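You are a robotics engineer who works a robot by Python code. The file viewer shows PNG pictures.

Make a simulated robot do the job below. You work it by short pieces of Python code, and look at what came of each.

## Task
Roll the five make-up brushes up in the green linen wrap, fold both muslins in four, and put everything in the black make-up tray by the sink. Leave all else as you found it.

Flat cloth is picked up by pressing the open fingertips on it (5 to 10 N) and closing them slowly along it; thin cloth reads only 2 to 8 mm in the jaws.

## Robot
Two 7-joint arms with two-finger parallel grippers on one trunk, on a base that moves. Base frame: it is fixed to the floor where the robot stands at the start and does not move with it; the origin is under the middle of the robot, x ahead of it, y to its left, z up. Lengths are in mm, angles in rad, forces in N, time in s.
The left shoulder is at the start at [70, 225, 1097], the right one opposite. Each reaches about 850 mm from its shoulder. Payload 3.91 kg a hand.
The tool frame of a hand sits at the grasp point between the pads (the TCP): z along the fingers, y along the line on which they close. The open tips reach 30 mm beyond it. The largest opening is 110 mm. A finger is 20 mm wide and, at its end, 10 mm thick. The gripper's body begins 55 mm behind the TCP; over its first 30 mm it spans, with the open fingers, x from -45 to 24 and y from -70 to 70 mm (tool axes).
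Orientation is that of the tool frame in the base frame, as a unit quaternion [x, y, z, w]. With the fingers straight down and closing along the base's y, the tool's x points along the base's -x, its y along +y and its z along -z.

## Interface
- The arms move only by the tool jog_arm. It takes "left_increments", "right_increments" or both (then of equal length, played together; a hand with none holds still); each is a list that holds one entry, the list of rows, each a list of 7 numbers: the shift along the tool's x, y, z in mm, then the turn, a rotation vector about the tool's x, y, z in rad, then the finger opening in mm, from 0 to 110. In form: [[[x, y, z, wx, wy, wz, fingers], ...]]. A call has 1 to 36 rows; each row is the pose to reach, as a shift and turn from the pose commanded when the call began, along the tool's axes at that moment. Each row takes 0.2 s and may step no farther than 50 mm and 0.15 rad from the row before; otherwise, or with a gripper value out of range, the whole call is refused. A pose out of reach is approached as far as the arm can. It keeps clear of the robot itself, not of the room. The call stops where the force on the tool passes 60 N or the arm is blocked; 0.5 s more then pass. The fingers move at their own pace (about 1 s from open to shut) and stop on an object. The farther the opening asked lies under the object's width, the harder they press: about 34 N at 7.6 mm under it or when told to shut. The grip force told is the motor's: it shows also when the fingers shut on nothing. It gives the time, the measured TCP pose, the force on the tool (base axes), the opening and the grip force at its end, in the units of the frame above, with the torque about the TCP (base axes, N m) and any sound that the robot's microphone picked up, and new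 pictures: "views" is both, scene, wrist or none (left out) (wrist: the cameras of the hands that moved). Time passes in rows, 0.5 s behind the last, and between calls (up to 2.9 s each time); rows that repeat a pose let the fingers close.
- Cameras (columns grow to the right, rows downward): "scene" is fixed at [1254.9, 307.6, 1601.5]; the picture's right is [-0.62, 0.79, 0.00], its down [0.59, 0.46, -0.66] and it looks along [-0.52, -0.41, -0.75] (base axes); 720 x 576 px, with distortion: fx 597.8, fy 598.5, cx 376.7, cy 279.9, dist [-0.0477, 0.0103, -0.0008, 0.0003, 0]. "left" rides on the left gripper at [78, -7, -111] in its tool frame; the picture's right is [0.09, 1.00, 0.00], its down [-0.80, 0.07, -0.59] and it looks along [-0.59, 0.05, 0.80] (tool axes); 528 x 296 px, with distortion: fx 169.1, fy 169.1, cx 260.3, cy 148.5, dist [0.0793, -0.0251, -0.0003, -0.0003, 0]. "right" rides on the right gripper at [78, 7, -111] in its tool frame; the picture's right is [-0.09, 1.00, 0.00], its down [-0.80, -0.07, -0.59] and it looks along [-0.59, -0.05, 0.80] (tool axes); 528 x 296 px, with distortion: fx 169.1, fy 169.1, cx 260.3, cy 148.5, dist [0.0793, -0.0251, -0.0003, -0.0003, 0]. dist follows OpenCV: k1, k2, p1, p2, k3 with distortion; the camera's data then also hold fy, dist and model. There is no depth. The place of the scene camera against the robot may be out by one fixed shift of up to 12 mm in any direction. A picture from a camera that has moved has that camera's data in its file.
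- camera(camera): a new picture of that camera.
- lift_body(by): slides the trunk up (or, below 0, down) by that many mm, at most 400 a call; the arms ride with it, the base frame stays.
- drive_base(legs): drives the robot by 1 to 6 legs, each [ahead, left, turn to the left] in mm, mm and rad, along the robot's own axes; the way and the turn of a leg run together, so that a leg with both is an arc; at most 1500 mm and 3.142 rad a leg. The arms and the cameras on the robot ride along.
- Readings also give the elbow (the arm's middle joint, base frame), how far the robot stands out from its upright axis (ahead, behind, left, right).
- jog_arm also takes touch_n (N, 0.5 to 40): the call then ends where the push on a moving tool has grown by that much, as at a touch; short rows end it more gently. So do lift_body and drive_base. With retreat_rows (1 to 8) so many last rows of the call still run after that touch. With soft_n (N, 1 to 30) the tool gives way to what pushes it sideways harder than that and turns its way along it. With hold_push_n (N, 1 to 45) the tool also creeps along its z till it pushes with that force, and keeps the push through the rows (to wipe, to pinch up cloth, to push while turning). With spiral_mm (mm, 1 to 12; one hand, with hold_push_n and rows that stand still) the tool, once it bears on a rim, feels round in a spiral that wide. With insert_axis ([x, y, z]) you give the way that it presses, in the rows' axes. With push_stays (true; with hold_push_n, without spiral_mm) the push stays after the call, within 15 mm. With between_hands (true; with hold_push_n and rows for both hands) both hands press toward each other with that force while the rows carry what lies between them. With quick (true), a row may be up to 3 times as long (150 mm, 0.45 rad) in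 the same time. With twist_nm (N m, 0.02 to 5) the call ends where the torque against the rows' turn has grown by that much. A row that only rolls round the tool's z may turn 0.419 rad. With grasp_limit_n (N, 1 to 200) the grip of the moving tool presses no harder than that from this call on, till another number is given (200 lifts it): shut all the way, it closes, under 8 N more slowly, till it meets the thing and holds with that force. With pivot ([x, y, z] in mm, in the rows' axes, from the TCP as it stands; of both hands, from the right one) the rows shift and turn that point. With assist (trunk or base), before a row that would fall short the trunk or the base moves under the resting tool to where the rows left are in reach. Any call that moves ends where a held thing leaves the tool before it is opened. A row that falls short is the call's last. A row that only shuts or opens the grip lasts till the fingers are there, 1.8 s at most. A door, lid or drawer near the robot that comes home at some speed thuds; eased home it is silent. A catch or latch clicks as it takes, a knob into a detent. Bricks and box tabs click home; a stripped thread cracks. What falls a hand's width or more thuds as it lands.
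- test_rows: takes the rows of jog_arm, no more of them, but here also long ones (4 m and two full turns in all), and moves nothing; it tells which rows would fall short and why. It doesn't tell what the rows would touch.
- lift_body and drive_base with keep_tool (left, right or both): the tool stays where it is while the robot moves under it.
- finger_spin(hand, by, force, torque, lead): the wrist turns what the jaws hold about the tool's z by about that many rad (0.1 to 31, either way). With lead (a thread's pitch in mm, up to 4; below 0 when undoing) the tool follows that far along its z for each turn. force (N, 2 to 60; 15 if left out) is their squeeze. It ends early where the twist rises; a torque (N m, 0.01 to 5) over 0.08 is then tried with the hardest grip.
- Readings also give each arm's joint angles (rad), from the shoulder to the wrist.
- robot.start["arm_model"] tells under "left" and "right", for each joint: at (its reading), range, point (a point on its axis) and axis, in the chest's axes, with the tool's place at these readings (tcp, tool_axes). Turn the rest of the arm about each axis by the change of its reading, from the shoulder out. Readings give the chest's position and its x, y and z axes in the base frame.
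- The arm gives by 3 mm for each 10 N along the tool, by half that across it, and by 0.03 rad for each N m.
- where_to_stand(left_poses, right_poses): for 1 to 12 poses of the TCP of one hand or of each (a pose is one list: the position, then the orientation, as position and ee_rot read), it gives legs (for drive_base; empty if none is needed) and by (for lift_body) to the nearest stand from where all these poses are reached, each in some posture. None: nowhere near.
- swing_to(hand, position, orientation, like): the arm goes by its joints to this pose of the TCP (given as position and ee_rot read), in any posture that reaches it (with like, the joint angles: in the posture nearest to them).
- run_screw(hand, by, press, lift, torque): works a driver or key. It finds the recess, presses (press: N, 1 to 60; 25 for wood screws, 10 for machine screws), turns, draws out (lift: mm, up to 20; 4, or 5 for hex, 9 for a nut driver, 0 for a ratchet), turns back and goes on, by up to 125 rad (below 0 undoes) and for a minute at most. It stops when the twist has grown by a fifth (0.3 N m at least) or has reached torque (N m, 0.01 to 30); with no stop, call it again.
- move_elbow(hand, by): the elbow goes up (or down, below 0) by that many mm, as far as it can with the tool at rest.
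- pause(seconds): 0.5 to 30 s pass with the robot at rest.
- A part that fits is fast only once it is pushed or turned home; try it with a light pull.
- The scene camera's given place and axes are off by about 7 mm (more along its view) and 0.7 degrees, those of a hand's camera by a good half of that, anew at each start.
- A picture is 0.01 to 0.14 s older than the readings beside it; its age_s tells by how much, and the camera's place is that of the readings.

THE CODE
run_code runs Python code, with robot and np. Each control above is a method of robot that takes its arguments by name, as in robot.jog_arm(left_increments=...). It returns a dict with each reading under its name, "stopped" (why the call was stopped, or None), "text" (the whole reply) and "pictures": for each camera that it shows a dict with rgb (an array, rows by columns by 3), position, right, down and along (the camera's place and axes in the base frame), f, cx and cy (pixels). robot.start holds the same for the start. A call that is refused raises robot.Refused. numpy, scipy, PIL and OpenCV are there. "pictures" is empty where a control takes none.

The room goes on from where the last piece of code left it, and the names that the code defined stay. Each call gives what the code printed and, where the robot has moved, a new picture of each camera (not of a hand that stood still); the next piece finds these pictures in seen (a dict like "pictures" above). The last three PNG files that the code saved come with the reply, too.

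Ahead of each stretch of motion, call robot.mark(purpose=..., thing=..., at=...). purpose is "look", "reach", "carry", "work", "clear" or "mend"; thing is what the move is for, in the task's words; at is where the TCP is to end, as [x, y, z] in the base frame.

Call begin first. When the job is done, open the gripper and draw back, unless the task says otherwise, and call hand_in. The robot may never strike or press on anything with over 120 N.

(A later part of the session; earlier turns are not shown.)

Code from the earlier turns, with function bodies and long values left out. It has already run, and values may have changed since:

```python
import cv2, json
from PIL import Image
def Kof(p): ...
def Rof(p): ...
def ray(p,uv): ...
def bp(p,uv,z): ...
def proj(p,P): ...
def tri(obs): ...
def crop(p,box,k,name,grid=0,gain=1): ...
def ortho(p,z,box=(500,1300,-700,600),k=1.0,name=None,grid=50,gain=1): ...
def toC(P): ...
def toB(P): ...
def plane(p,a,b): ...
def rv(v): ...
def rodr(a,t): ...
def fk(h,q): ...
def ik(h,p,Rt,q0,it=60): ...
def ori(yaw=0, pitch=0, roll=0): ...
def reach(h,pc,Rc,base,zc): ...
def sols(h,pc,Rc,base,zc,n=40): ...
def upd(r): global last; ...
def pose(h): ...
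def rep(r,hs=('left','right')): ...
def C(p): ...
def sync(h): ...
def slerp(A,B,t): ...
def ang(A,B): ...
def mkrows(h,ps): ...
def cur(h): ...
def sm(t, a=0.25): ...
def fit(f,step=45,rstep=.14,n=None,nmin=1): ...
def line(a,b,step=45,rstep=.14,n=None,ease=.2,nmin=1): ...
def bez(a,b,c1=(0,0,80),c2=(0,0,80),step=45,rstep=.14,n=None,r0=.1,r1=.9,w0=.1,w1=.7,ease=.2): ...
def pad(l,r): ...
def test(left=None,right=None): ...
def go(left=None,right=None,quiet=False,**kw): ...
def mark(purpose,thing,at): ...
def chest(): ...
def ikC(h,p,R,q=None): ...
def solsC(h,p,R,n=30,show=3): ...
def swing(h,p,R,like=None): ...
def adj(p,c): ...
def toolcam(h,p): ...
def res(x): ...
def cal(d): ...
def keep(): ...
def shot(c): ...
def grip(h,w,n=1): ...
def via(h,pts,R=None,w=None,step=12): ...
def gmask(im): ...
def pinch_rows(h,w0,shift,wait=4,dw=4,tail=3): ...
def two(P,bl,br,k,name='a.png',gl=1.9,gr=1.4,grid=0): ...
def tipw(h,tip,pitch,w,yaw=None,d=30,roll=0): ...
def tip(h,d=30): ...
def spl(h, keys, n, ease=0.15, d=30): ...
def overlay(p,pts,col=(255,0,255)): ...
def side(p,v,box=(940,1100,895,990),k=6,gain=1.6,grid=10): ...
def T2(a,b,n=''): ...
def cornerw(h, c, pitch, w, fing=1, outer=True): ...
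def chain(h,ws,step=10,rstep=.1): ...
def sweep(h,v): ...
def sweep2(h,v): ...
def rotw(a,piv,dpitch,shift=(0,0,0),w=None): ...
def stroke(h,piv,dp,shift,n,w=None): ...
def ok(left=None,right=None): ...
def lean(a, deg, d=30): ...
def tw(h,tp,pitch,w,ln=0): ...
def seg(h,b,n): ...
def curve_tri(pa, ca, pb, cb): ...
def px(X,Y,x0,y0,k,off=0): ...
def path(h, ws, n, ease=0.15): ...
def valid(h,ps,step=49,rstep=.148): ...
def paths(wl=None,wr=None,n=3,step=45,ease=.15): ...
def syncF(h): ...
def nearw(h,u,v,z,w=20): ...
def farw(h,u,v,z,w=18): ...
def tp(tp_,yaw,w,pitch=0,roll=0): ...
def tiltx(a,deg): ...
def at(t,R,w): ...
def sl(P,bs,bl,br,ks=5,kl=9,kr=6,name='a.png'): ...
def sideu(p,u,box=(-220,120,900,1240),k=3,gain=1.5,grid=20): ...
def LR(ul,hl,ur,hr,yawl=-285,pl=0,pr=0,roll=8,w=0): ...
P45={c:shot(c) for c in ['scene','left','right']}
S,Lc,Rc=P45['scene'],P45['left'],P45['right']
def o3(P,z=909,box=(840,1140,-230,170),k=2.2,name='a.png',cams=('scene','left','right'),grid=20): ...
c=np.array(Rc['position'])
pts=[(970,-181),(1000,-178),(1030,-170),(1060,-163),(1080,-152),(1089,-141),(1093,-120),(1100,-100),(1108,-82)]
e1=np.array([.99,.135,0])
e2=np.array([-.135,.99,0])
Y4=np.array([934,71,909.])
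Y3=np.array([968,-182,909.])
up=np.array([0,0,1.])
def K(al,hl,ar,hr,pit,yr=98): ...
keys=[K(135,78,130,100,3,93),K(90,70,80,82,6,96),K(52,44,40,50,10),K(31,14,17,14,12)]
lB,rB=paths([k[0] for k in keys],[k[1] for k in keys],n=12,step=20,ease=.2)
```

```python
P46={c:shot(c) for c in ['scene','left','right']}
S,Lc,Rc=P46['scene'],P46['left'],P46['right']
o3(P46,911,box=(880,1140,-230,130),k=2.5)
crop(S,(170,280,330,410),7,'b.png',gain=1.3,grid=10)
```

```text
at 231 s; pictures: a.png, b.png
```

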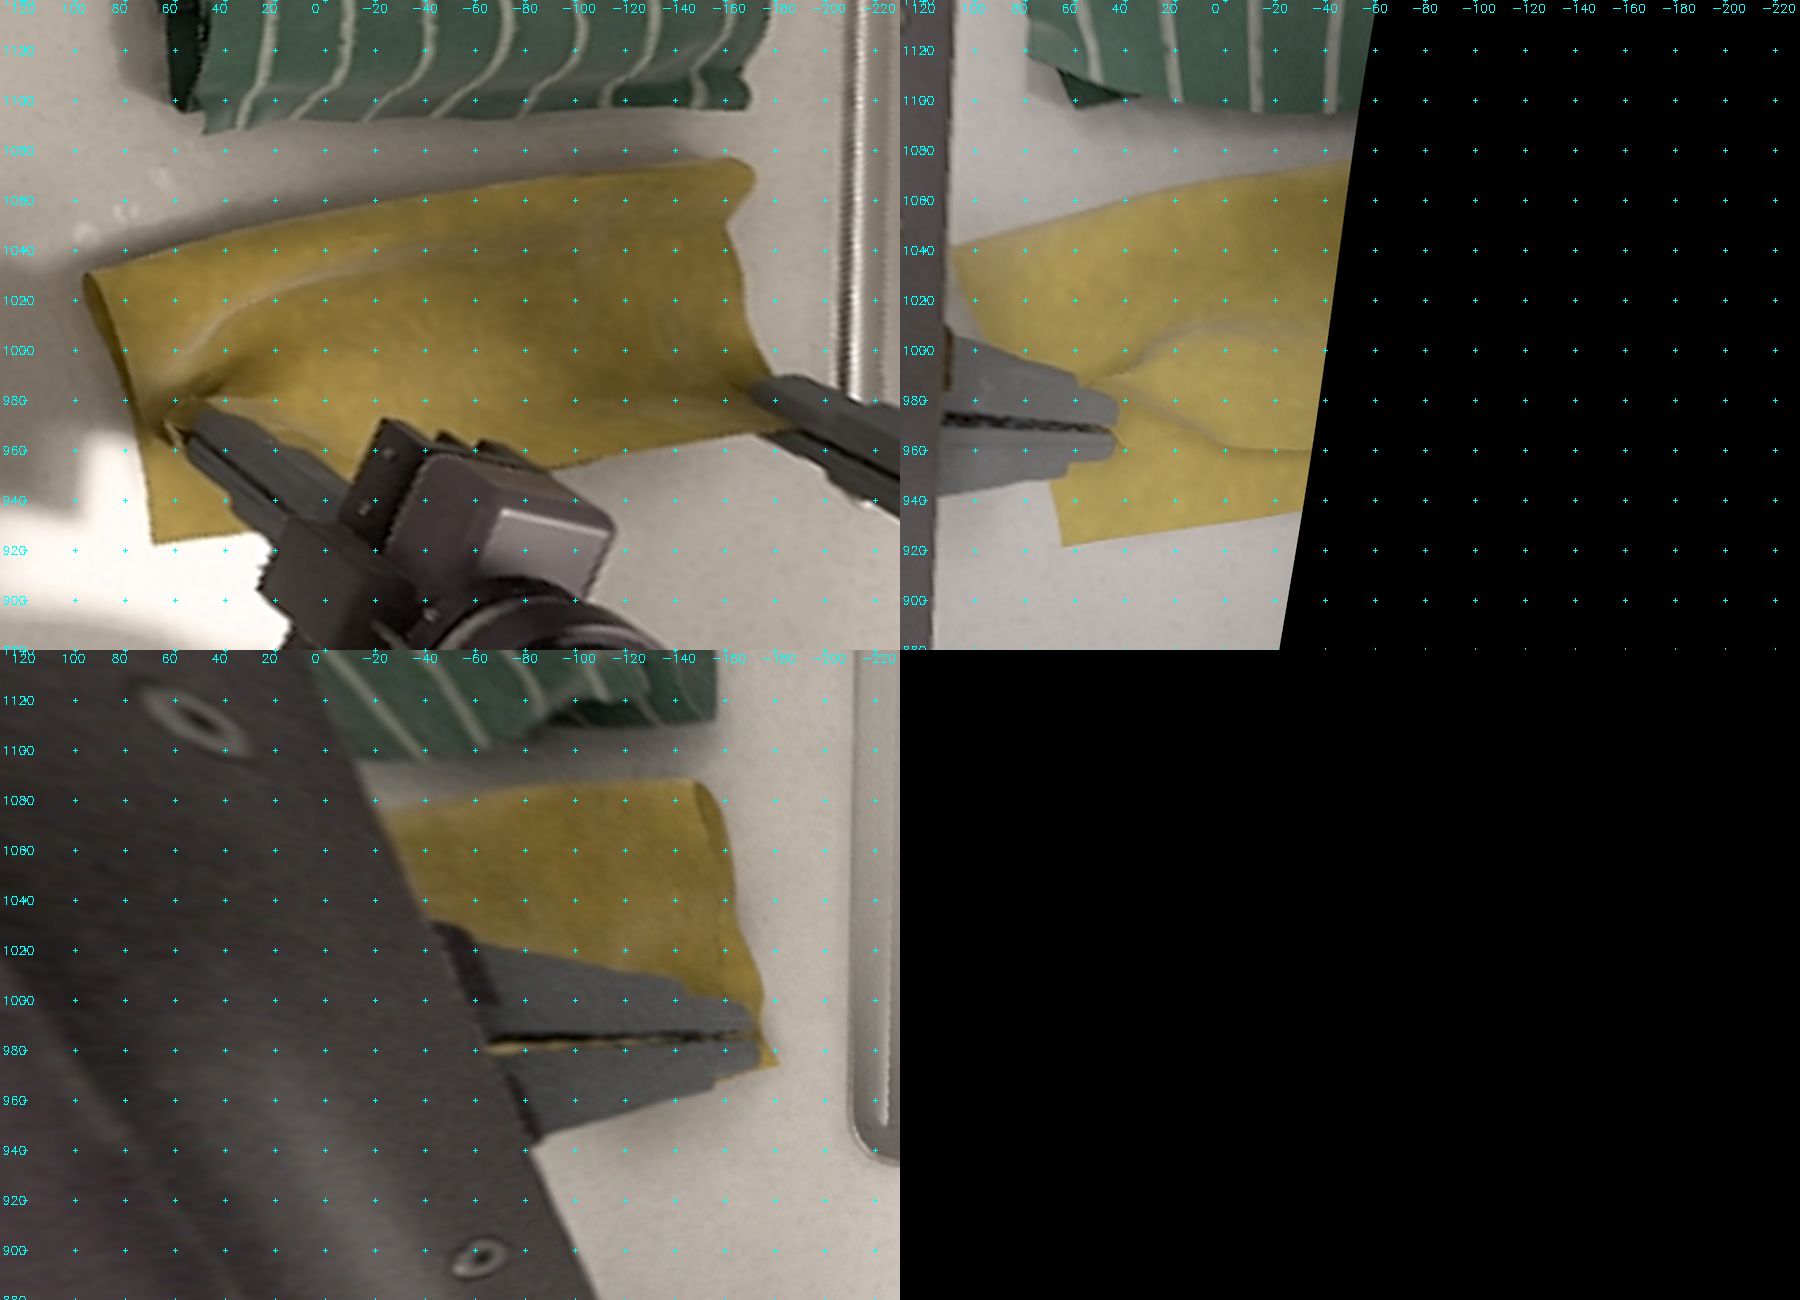

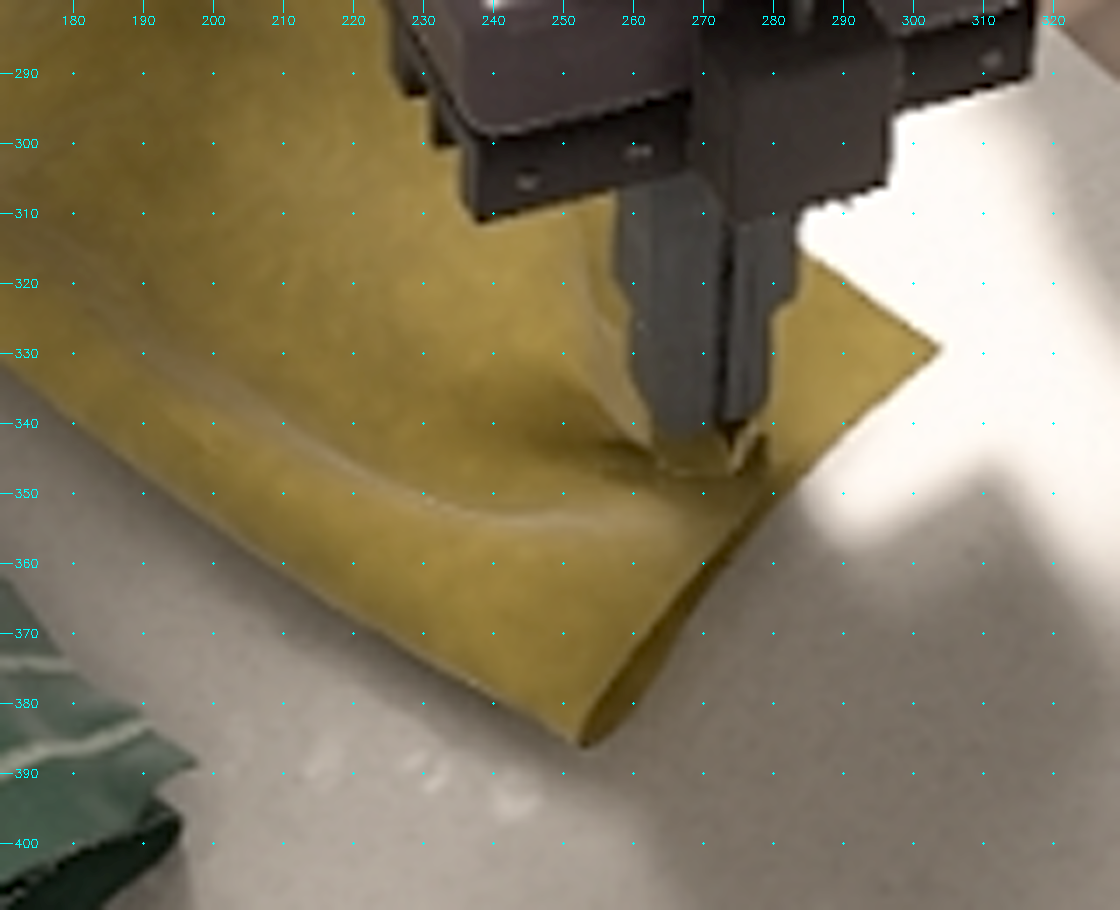

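```python
crop(Lc,(190,0,330,170),7,'a.png',gain=1.5,grid=10)
crop(S,(240,310,300,365),16,'b.png',gain=1.5,grid=5)
crop(Rc,(160,100,300,190),8,'c.png',gain=1.2,grid=10)
```

```text
at 231 s; pictures: a.png, b.png, c.png
```

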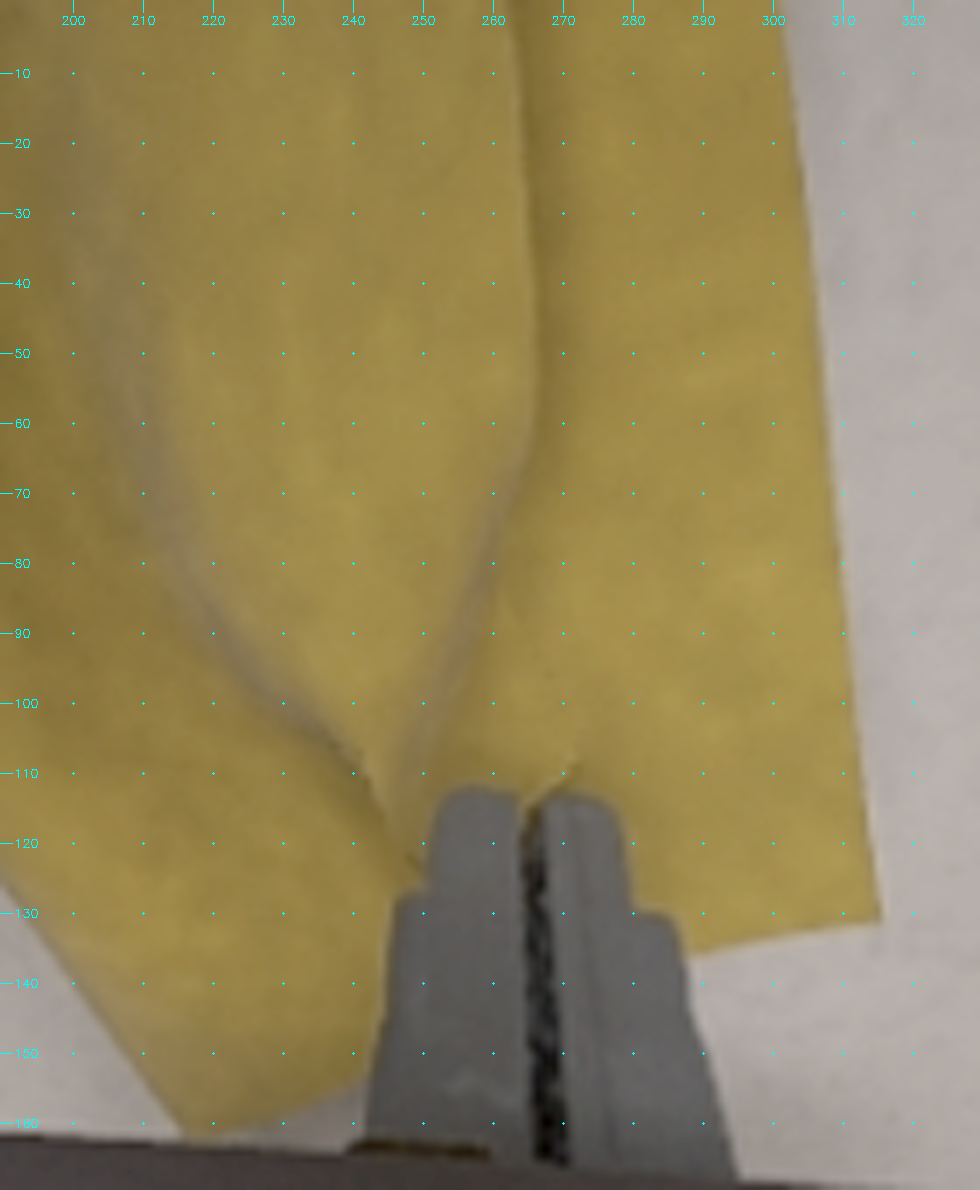

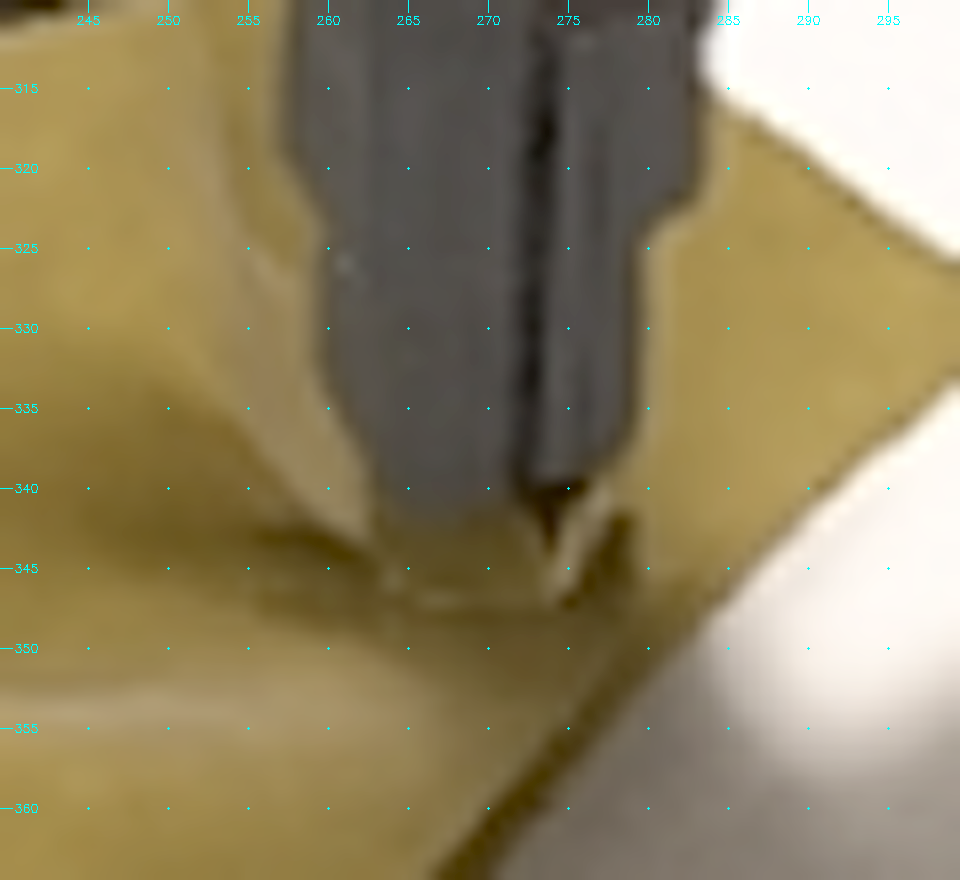

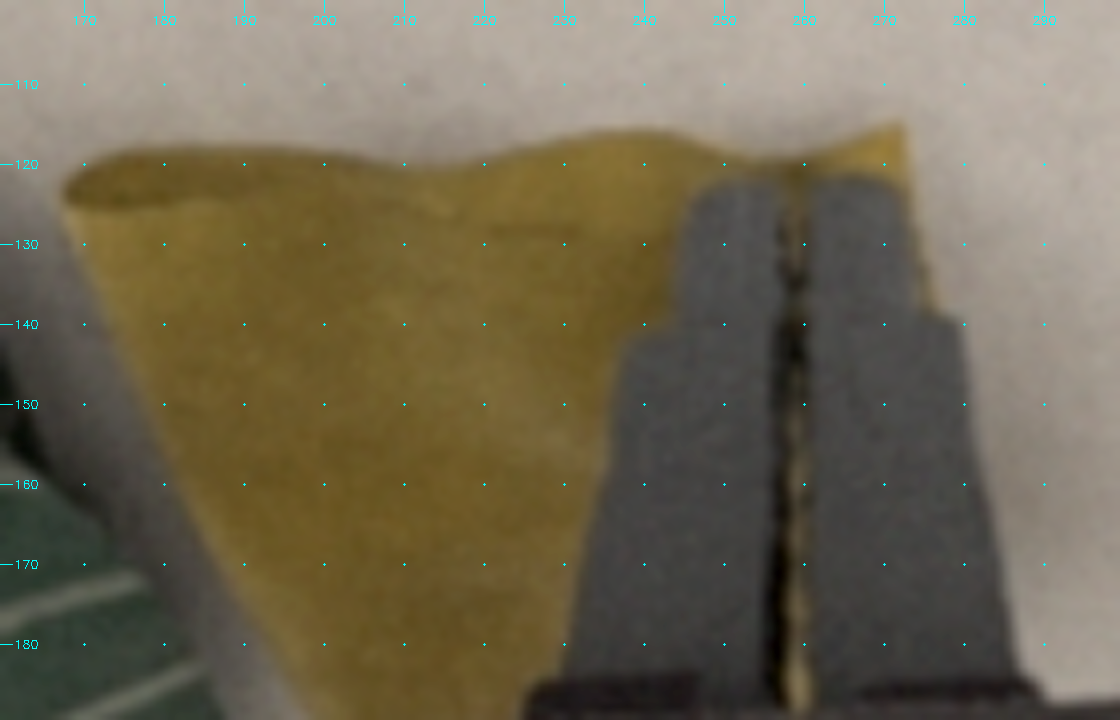

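```python
l,rr=paths([tp((957,52,929),-288,0,12),tp((945,53,924),-295,0,12)],[tp((984,-171,917),98,0,14,6)],n=4,step=12)
mark('work','yellow muslin: first fold',l[-1][0])
if ok(l,rr): r=go(l,rr)
P47={c:shot(c) for c in ['scene','left','right']}
S,Lc,Rc=P47['scene'],P47['left'],P47['right']
sl(P47,(235,290,325,390),(190,0,330,170),None,9,6,6,name='b.png')
o3(P47,911,box=(880,1140,-230,130),k=2.5)
```

```text
t 232.6 stopped None
  left [938.2  53.9 952. ] z [ 0.2   0.   -0.98] x [-0.41 -0.91 -0.09] F [-0.1  0.3 -0.2] w 1.6 gf 20.4 q [ 1.96  0.79 -2.17  2.35 -1.14 -0.23 -2.1 ]
  right [ 976.2 -174.5  947. ] z [ 0.24  0.1  -0.97] x [ 0.16 -0.98 -0.07] F [ 0.5 -2.3  2.4] w 1.8 gf 19.8 q [ 2.01  0.4  -2.22  2.16 -0.89 -0.16  1.5 ]
at 233 s; pictures: scene, right, left, b.png, a.png
```

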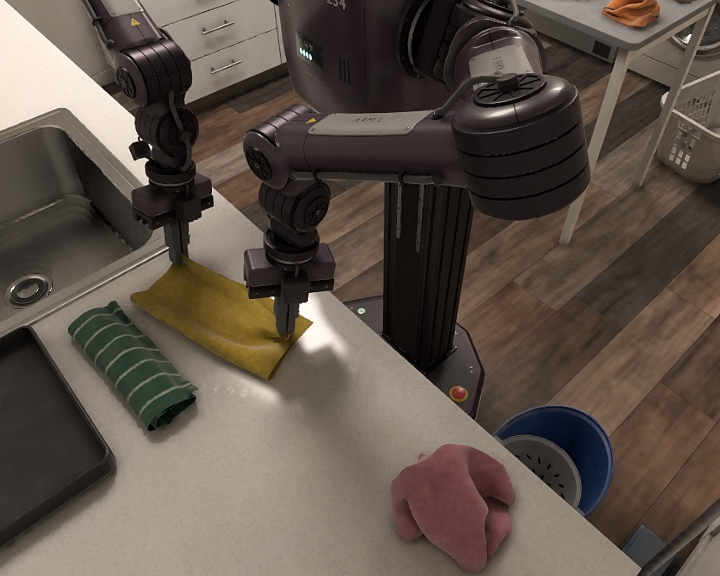

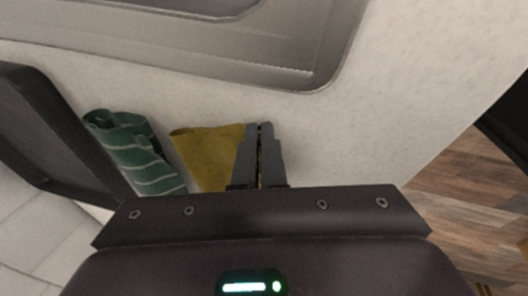

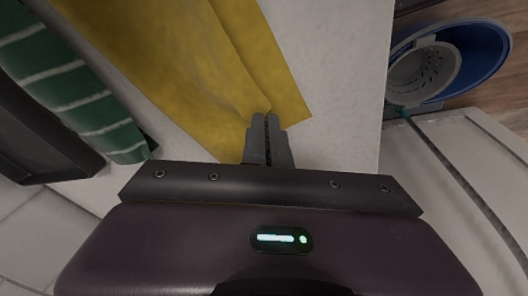

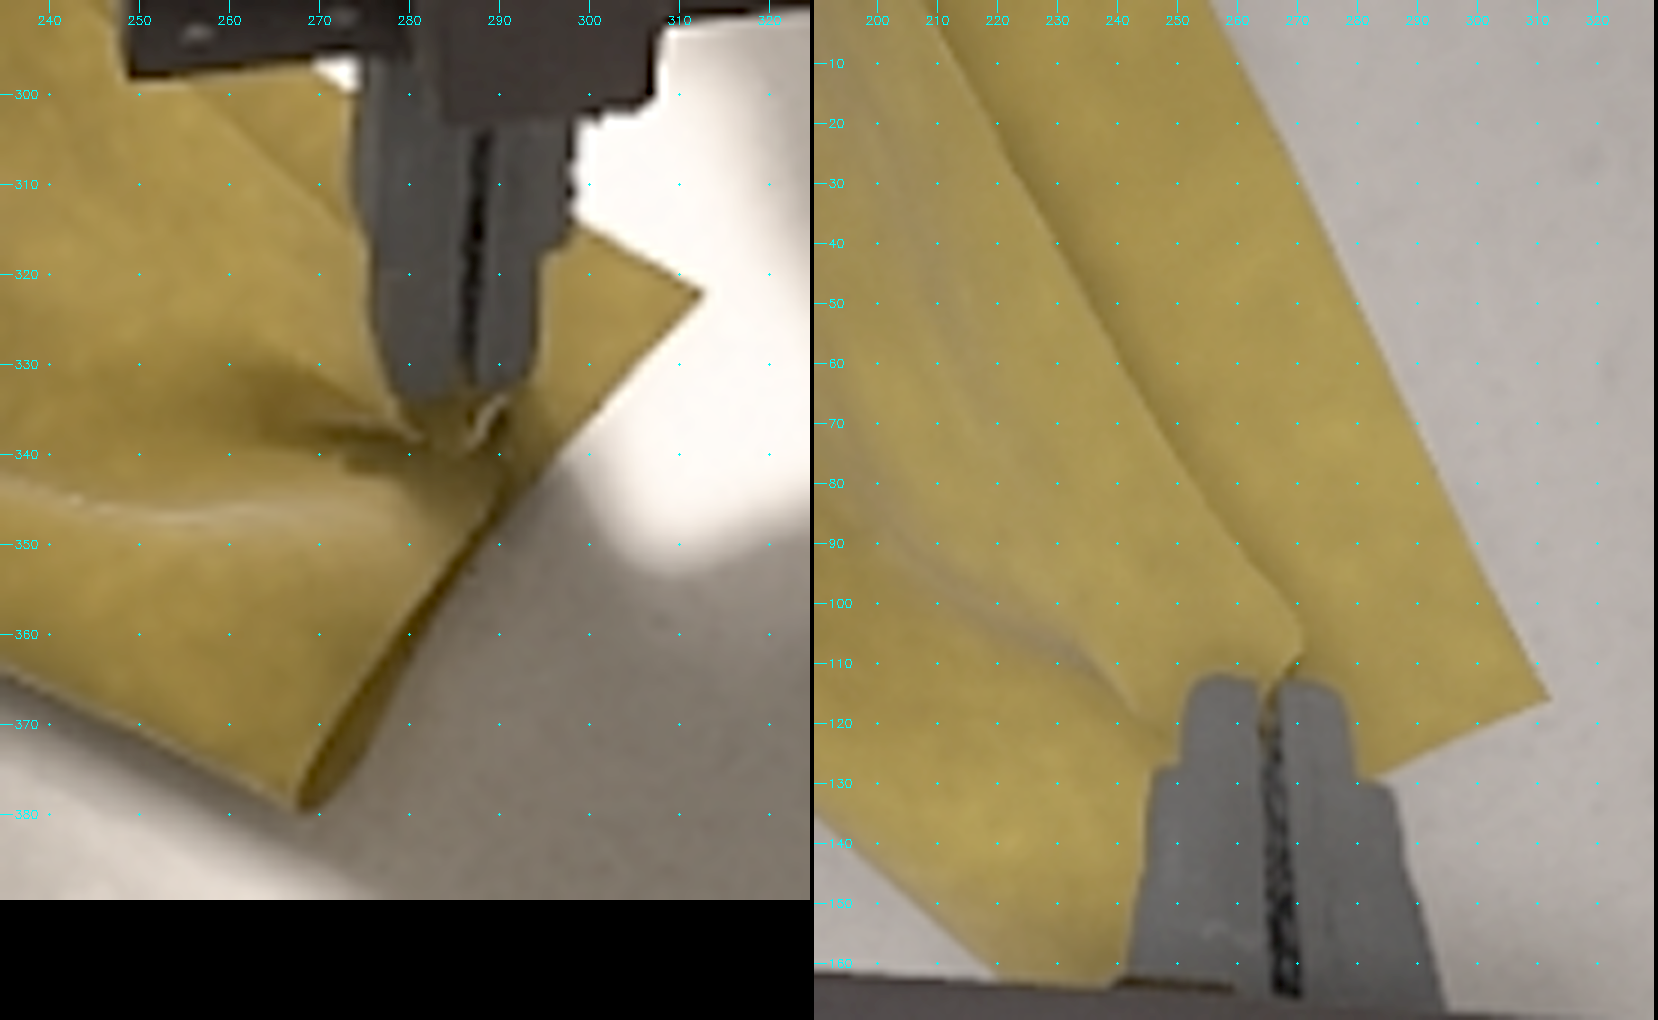

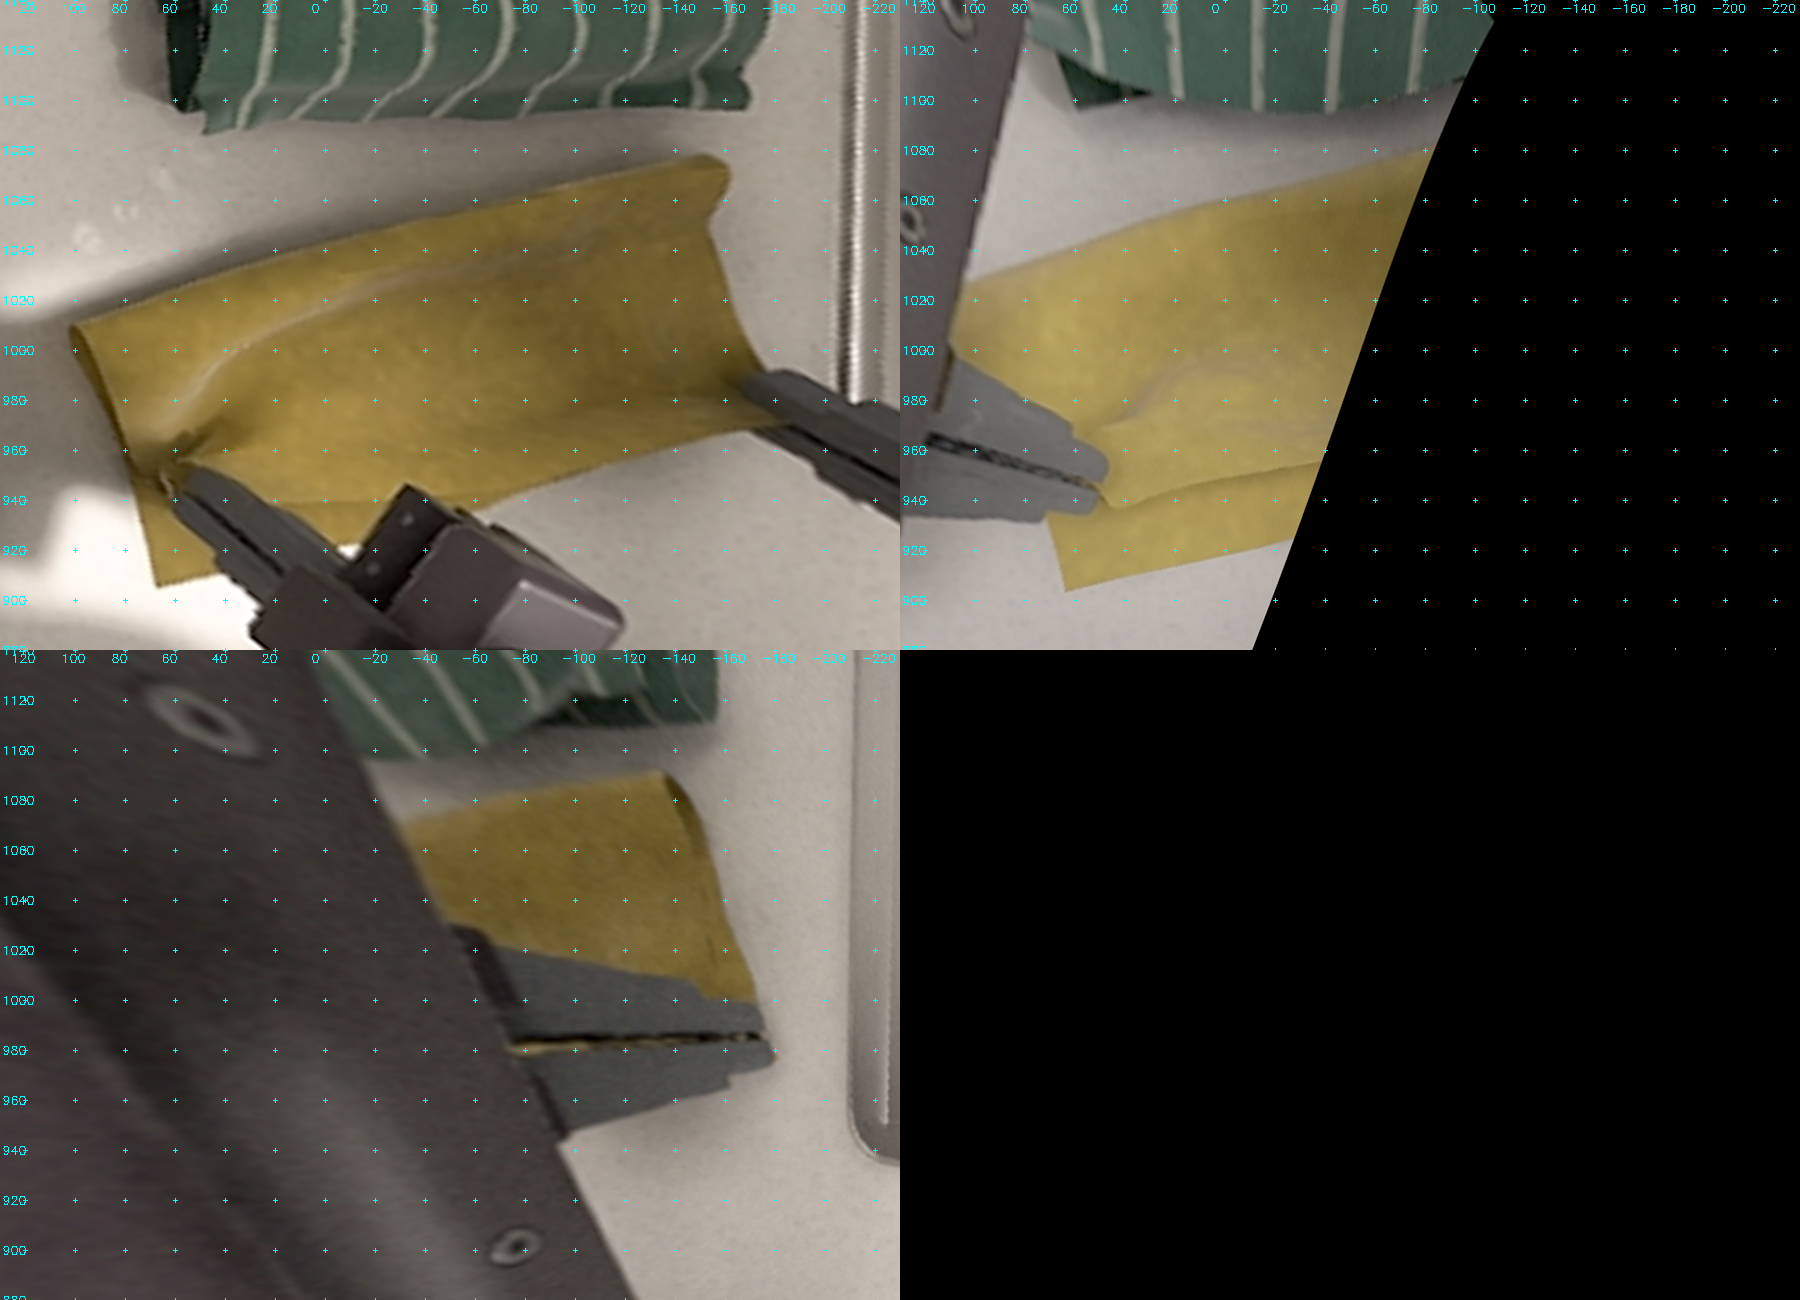

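```python
wl=[tp((942,53,918.5),-295,0,4),tp((941,53.5,918),-295,20,0)]
l=line(cur('left'),wl[0],n=2,ease=0)+[wl[1]]*2
rr=line(cur('right'),tp((984,-171,918),98,0,6,4),n=2,ease=0)+[tp((984,-171,918.5),98,20,2,3)]*2
mark('clear','yellow muslin',tp((885,66,965),-290,22,-8)[0])
if ok(l,rr): r=go(l,rr)
P48={c:shot(c) for c in ['scene','left','right']}
sl(P48,(235,290,325,390),(190,30,330,170),(200,100,300,180),7,5,5,name='b.png')
```

```text
t 233.7 stopped None
  left [941.   54.9 946.1] z [-0. -0. -1.] x [-0.42 -0.91  0.  ] F [-0.9 -1.2 -0.1] w 19.6 gf 0.1 q [ 1.93  0.76 -2.14  2.21 -1.17  0.02 -2.2 ]
  right [ 982.7 -172.7  949.5] z [ 0.03  0.05 -1.  ] x [ 0.14 -0.99 -0.05] F [ 0.7 -1.3 -0.3] w 19.8 gf 0.0 q [ 1.99  0.36 -2.18  1.99 -0.95  0.15  1.44]
at 234 s; pictures: scene, right, left, b.png
```

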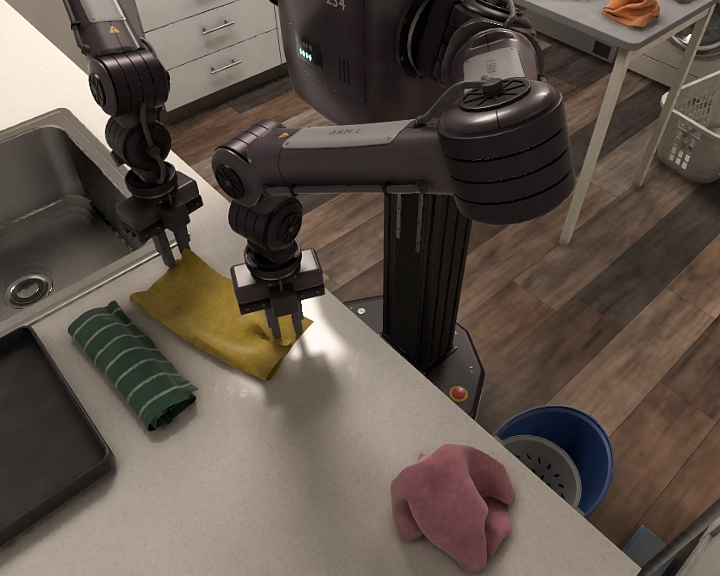

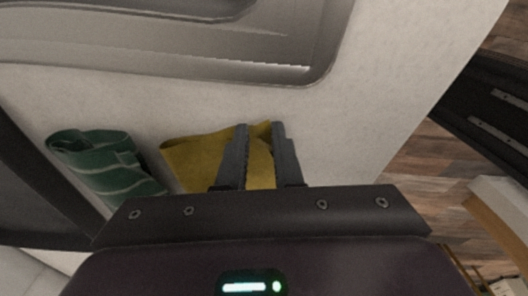

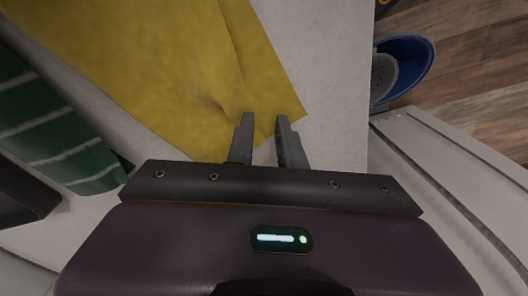

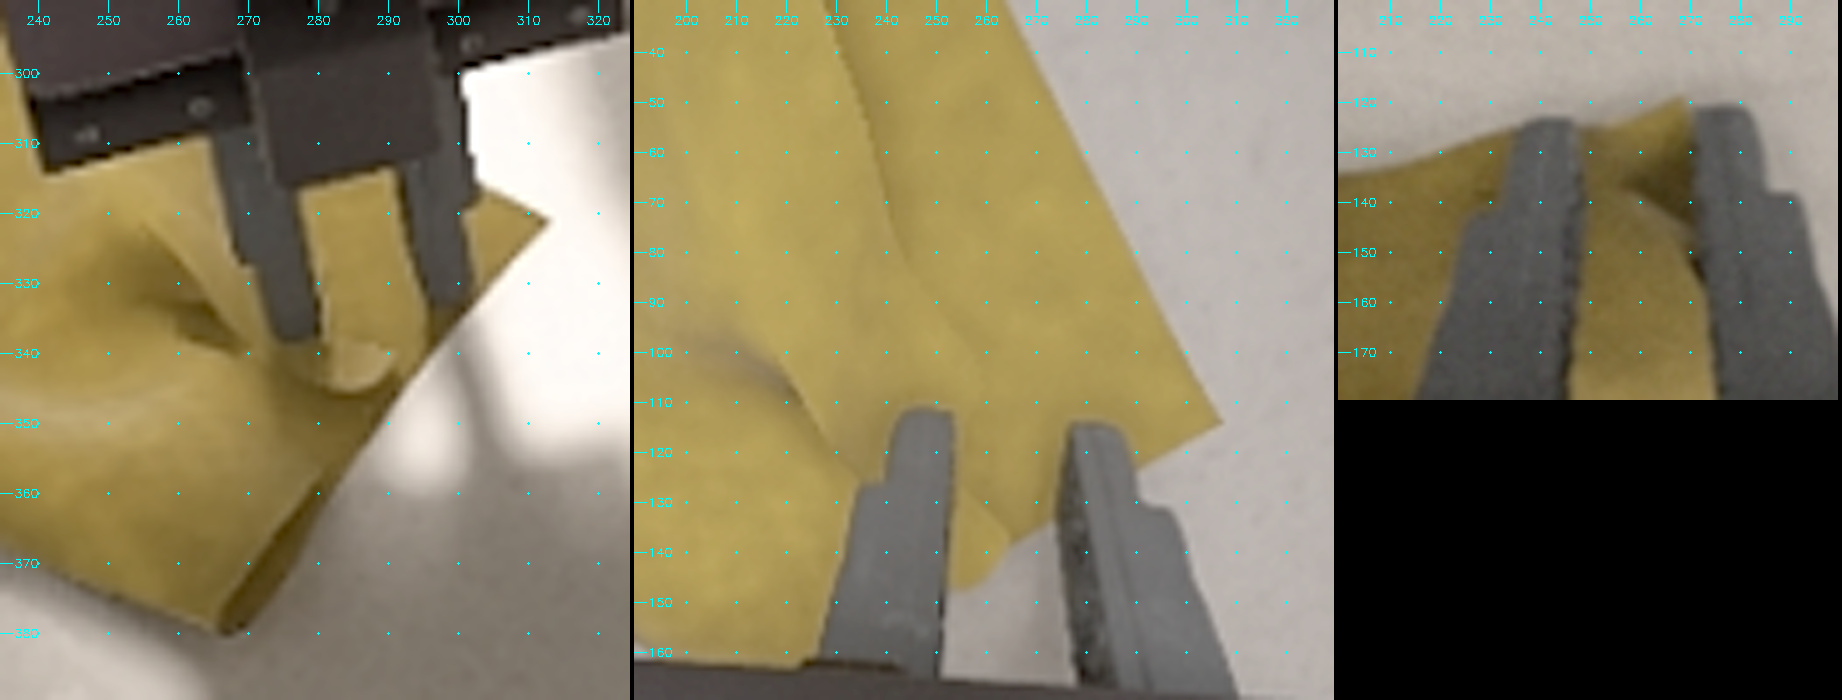

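```python
l,rr=paths([tp((925,62,917),-300,20,0),tp((903,72,917.5),-300,20,-3),tp((895,90,965),-285,24,-8)],
           [tp((968,-174,919),98,20,0,3),tp((955,-177,921),98,20,0,3),tp((935,-180,975),95,24,0,3)],n=7,step=22,ease=.15)
mark('clear','yellow muslin',l[-1][0])
if ok(l,rr): r=go(l,rr)
P49={c:shot(c) for c in ['scene','left','right']}
sl(P49,(235,290,325,390),(170,0,330,150),(150,60,300,180),7,4,4,name='b.png')
o3(P49,911,box=(880,1140,-230,130),k=2.5)
```

```text
t 235.5 stopped None
  left [898.9  91.  993. ] z [-0.14  0.   -0.99] x [-0.26 -0.97  0.03] F [-1.4 -0.7 -1.6] w 22.6 gf 0.1 q [ 2.08  0.93 -2.13  2.32 -1.31  0.25 -2.08]
  right [ 934.6 -181.6 1006. ] z [ 0.01  0.05 -1.  ] x [ 0.09 -0.99 -0.05] F [ 0.3 -1.2  0.8] w 22.8 gf 0.0 q [ 2.11  0.46 -2.06  2.19 -1.06  0.24  1.6 ]
at 235 s; pictures: scene, right, left, b.png, a.png
```

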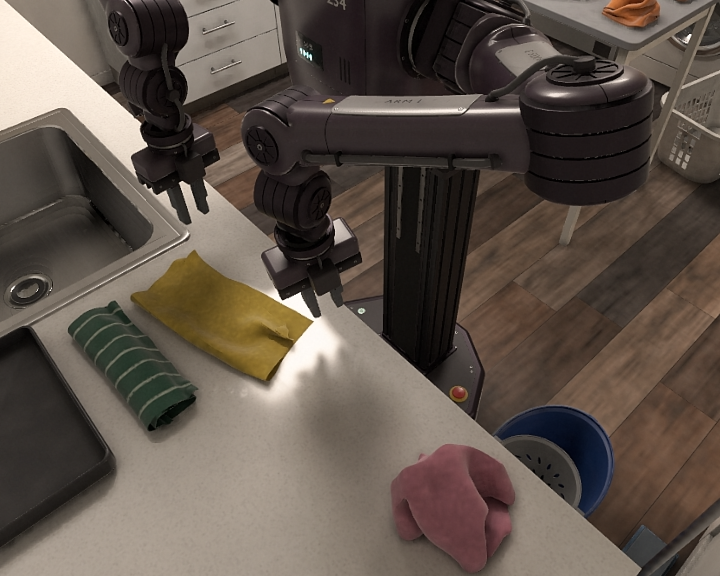

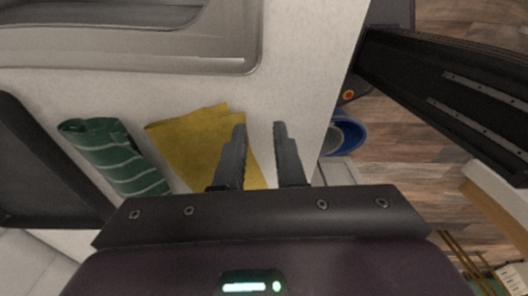

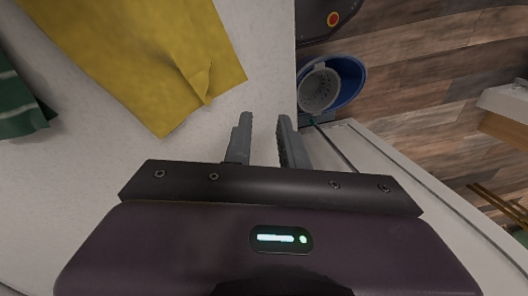

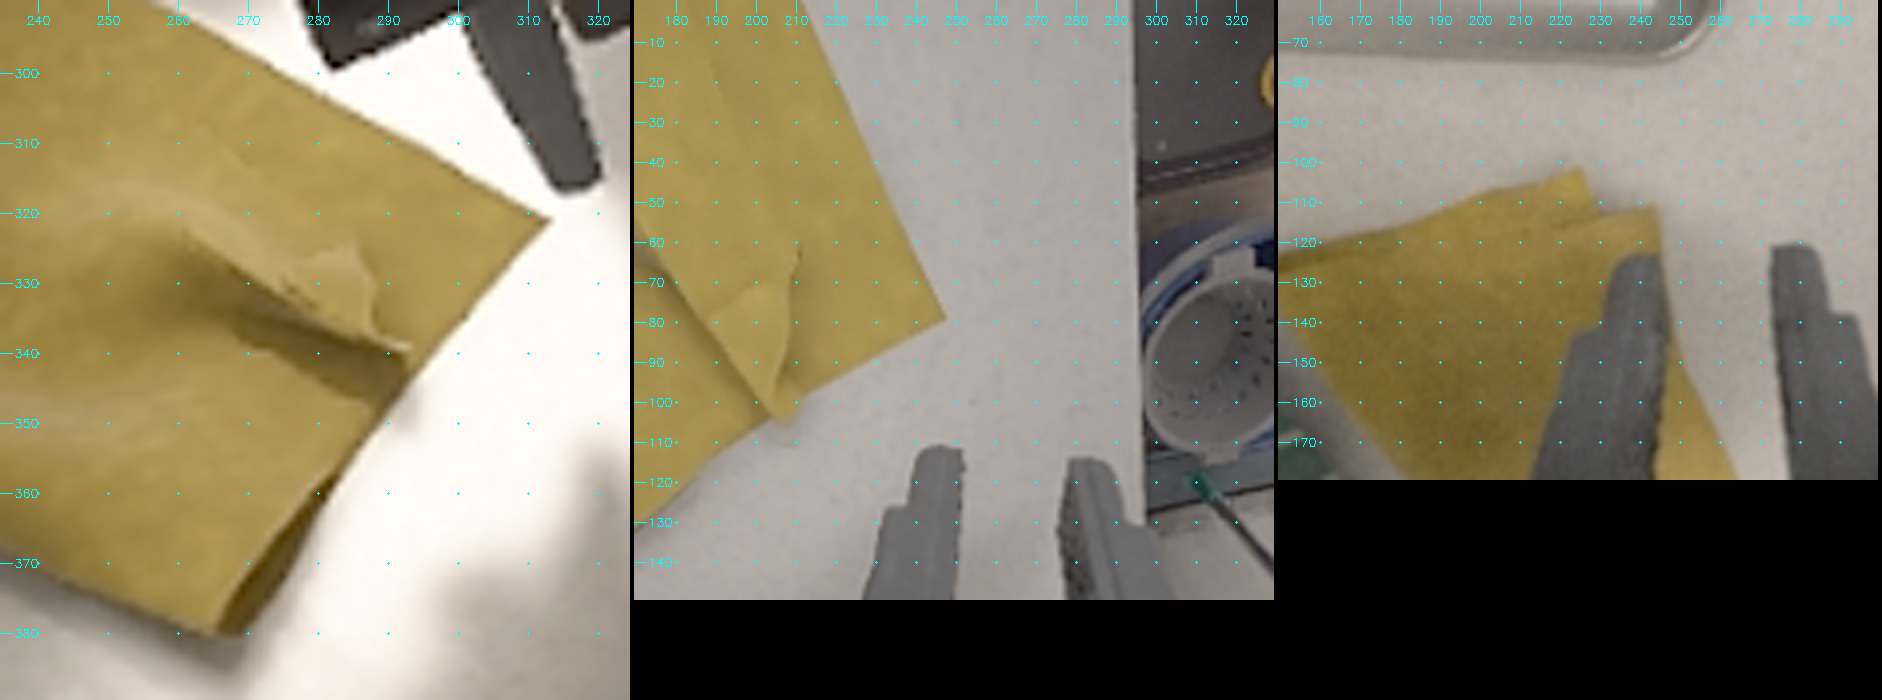

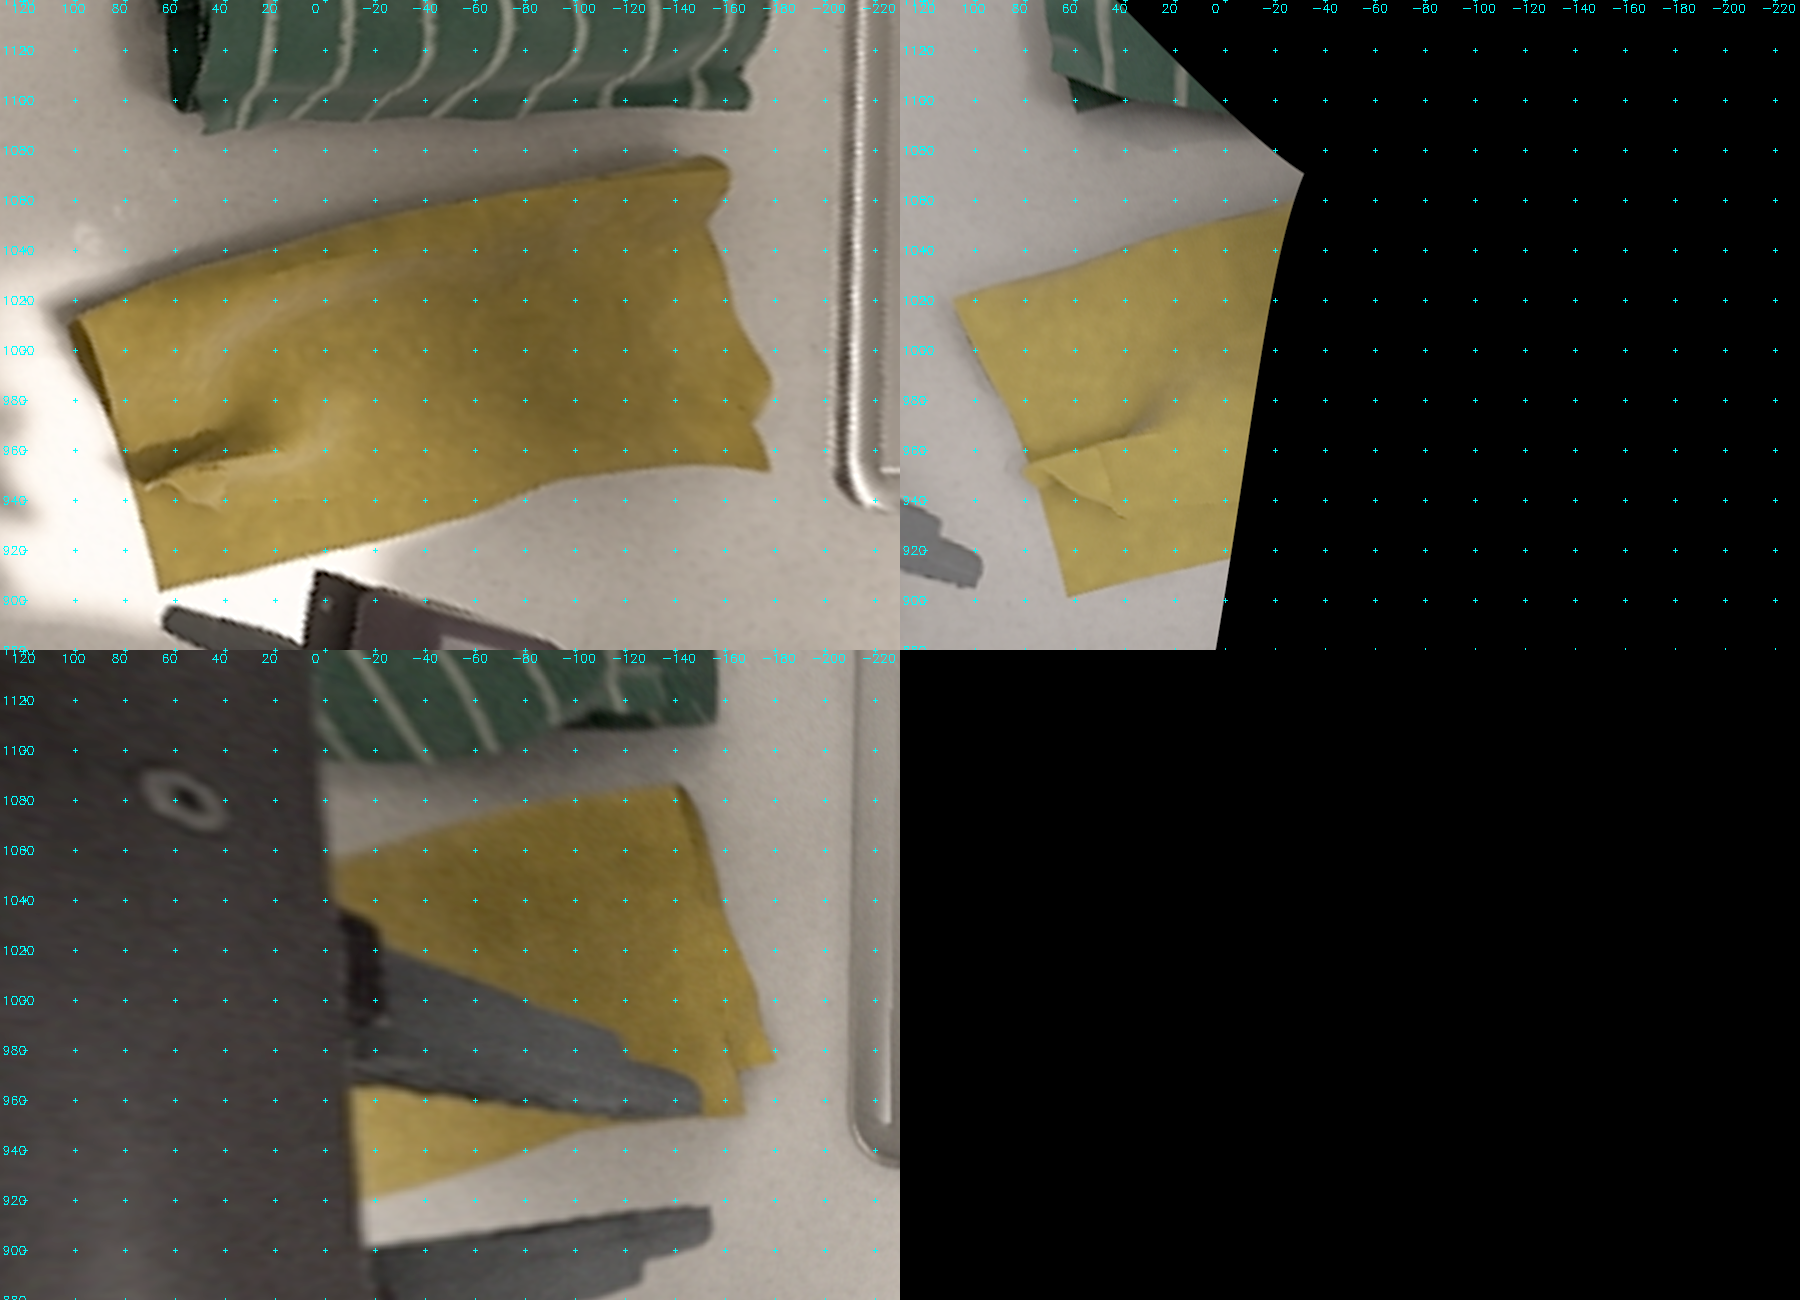

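```python
def avg(c,n=6):
    ps=[shot(c) for i in range(n)];p=dict(ps[0]);p['rgb']=np.mean([q['rgb'] for q in ps],0).round().astype(np.uint8);return p
def enh(p,box,k,name=None,lo=1,hi=99):
    x0,y0,x1,y1=box;im=p['rgb'][y0:y1,x0:x1].astype(float)
    m=(im[...,0]-im[...,2]>45)|(im[...,0]-im[...,1]>25)
    g=im.mean(2);a,b=np.percentile(g[m],[lo,hi]) if m.any() else (0,255)
    g=np.clip((g-a)/(b-a+1e-6)*.85+.05,0,1)
    o=cv2.resize((g*255).astype(np.uint8),None,fx=k,fy=k,interpolation=cv2.INTER_LANCZOS4)
    o=np.ascontiguousarray(np.dstack([o]*3))
    for x in range((x0//10+1)*10,x1,10): cv2.putText(o,str(x),(int((x-x0+.5)*k)-12,12),0,.4,(0,255,255),1)
    for y in range((y0//10+1)*10,y1,10): cv2.putText(o,str(y),(0,int((y-y0+.5)*k)+4),0,.4,(0,255,255),1)
    if name: Image.fromarray(o).save(name)
    return o
P50={c:avg(c) for c in ['scene','left']}
S,Lc=P50['scene'],P50['left']
enh(S,(240,295,320,365),13,'a.png');enh(Lc,(150,10,255,125),9,'b.png',lo=.3,hi=99.9)
for a,b in [((293,339.5),(207,104)),((285,324.5),(210.5,62)),((262,323),(180,68)),((288,338),(204,97))]:
    print(tri([(S,a),(Lc,b)]))
```

```text
(array([948.7 ,  77.05, 919.77]), [array([-0.7,  0.1]), array([1. , 0.3])])
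(array([934.48,  40.56, 906.58]), [array([ 0.5, -0.1]), array([-0.7, -0.3])])
(array([961.98,  35.09, 929.29]), [array([3.5, 0. ]), array([-6.3, -2.7])])
(array([950.45,  69.4 , 917.51]), [array([ 0.1, -0.1]), array([-0.1, -0. ])])
at 235 s; pictures: a.png, b.png
```

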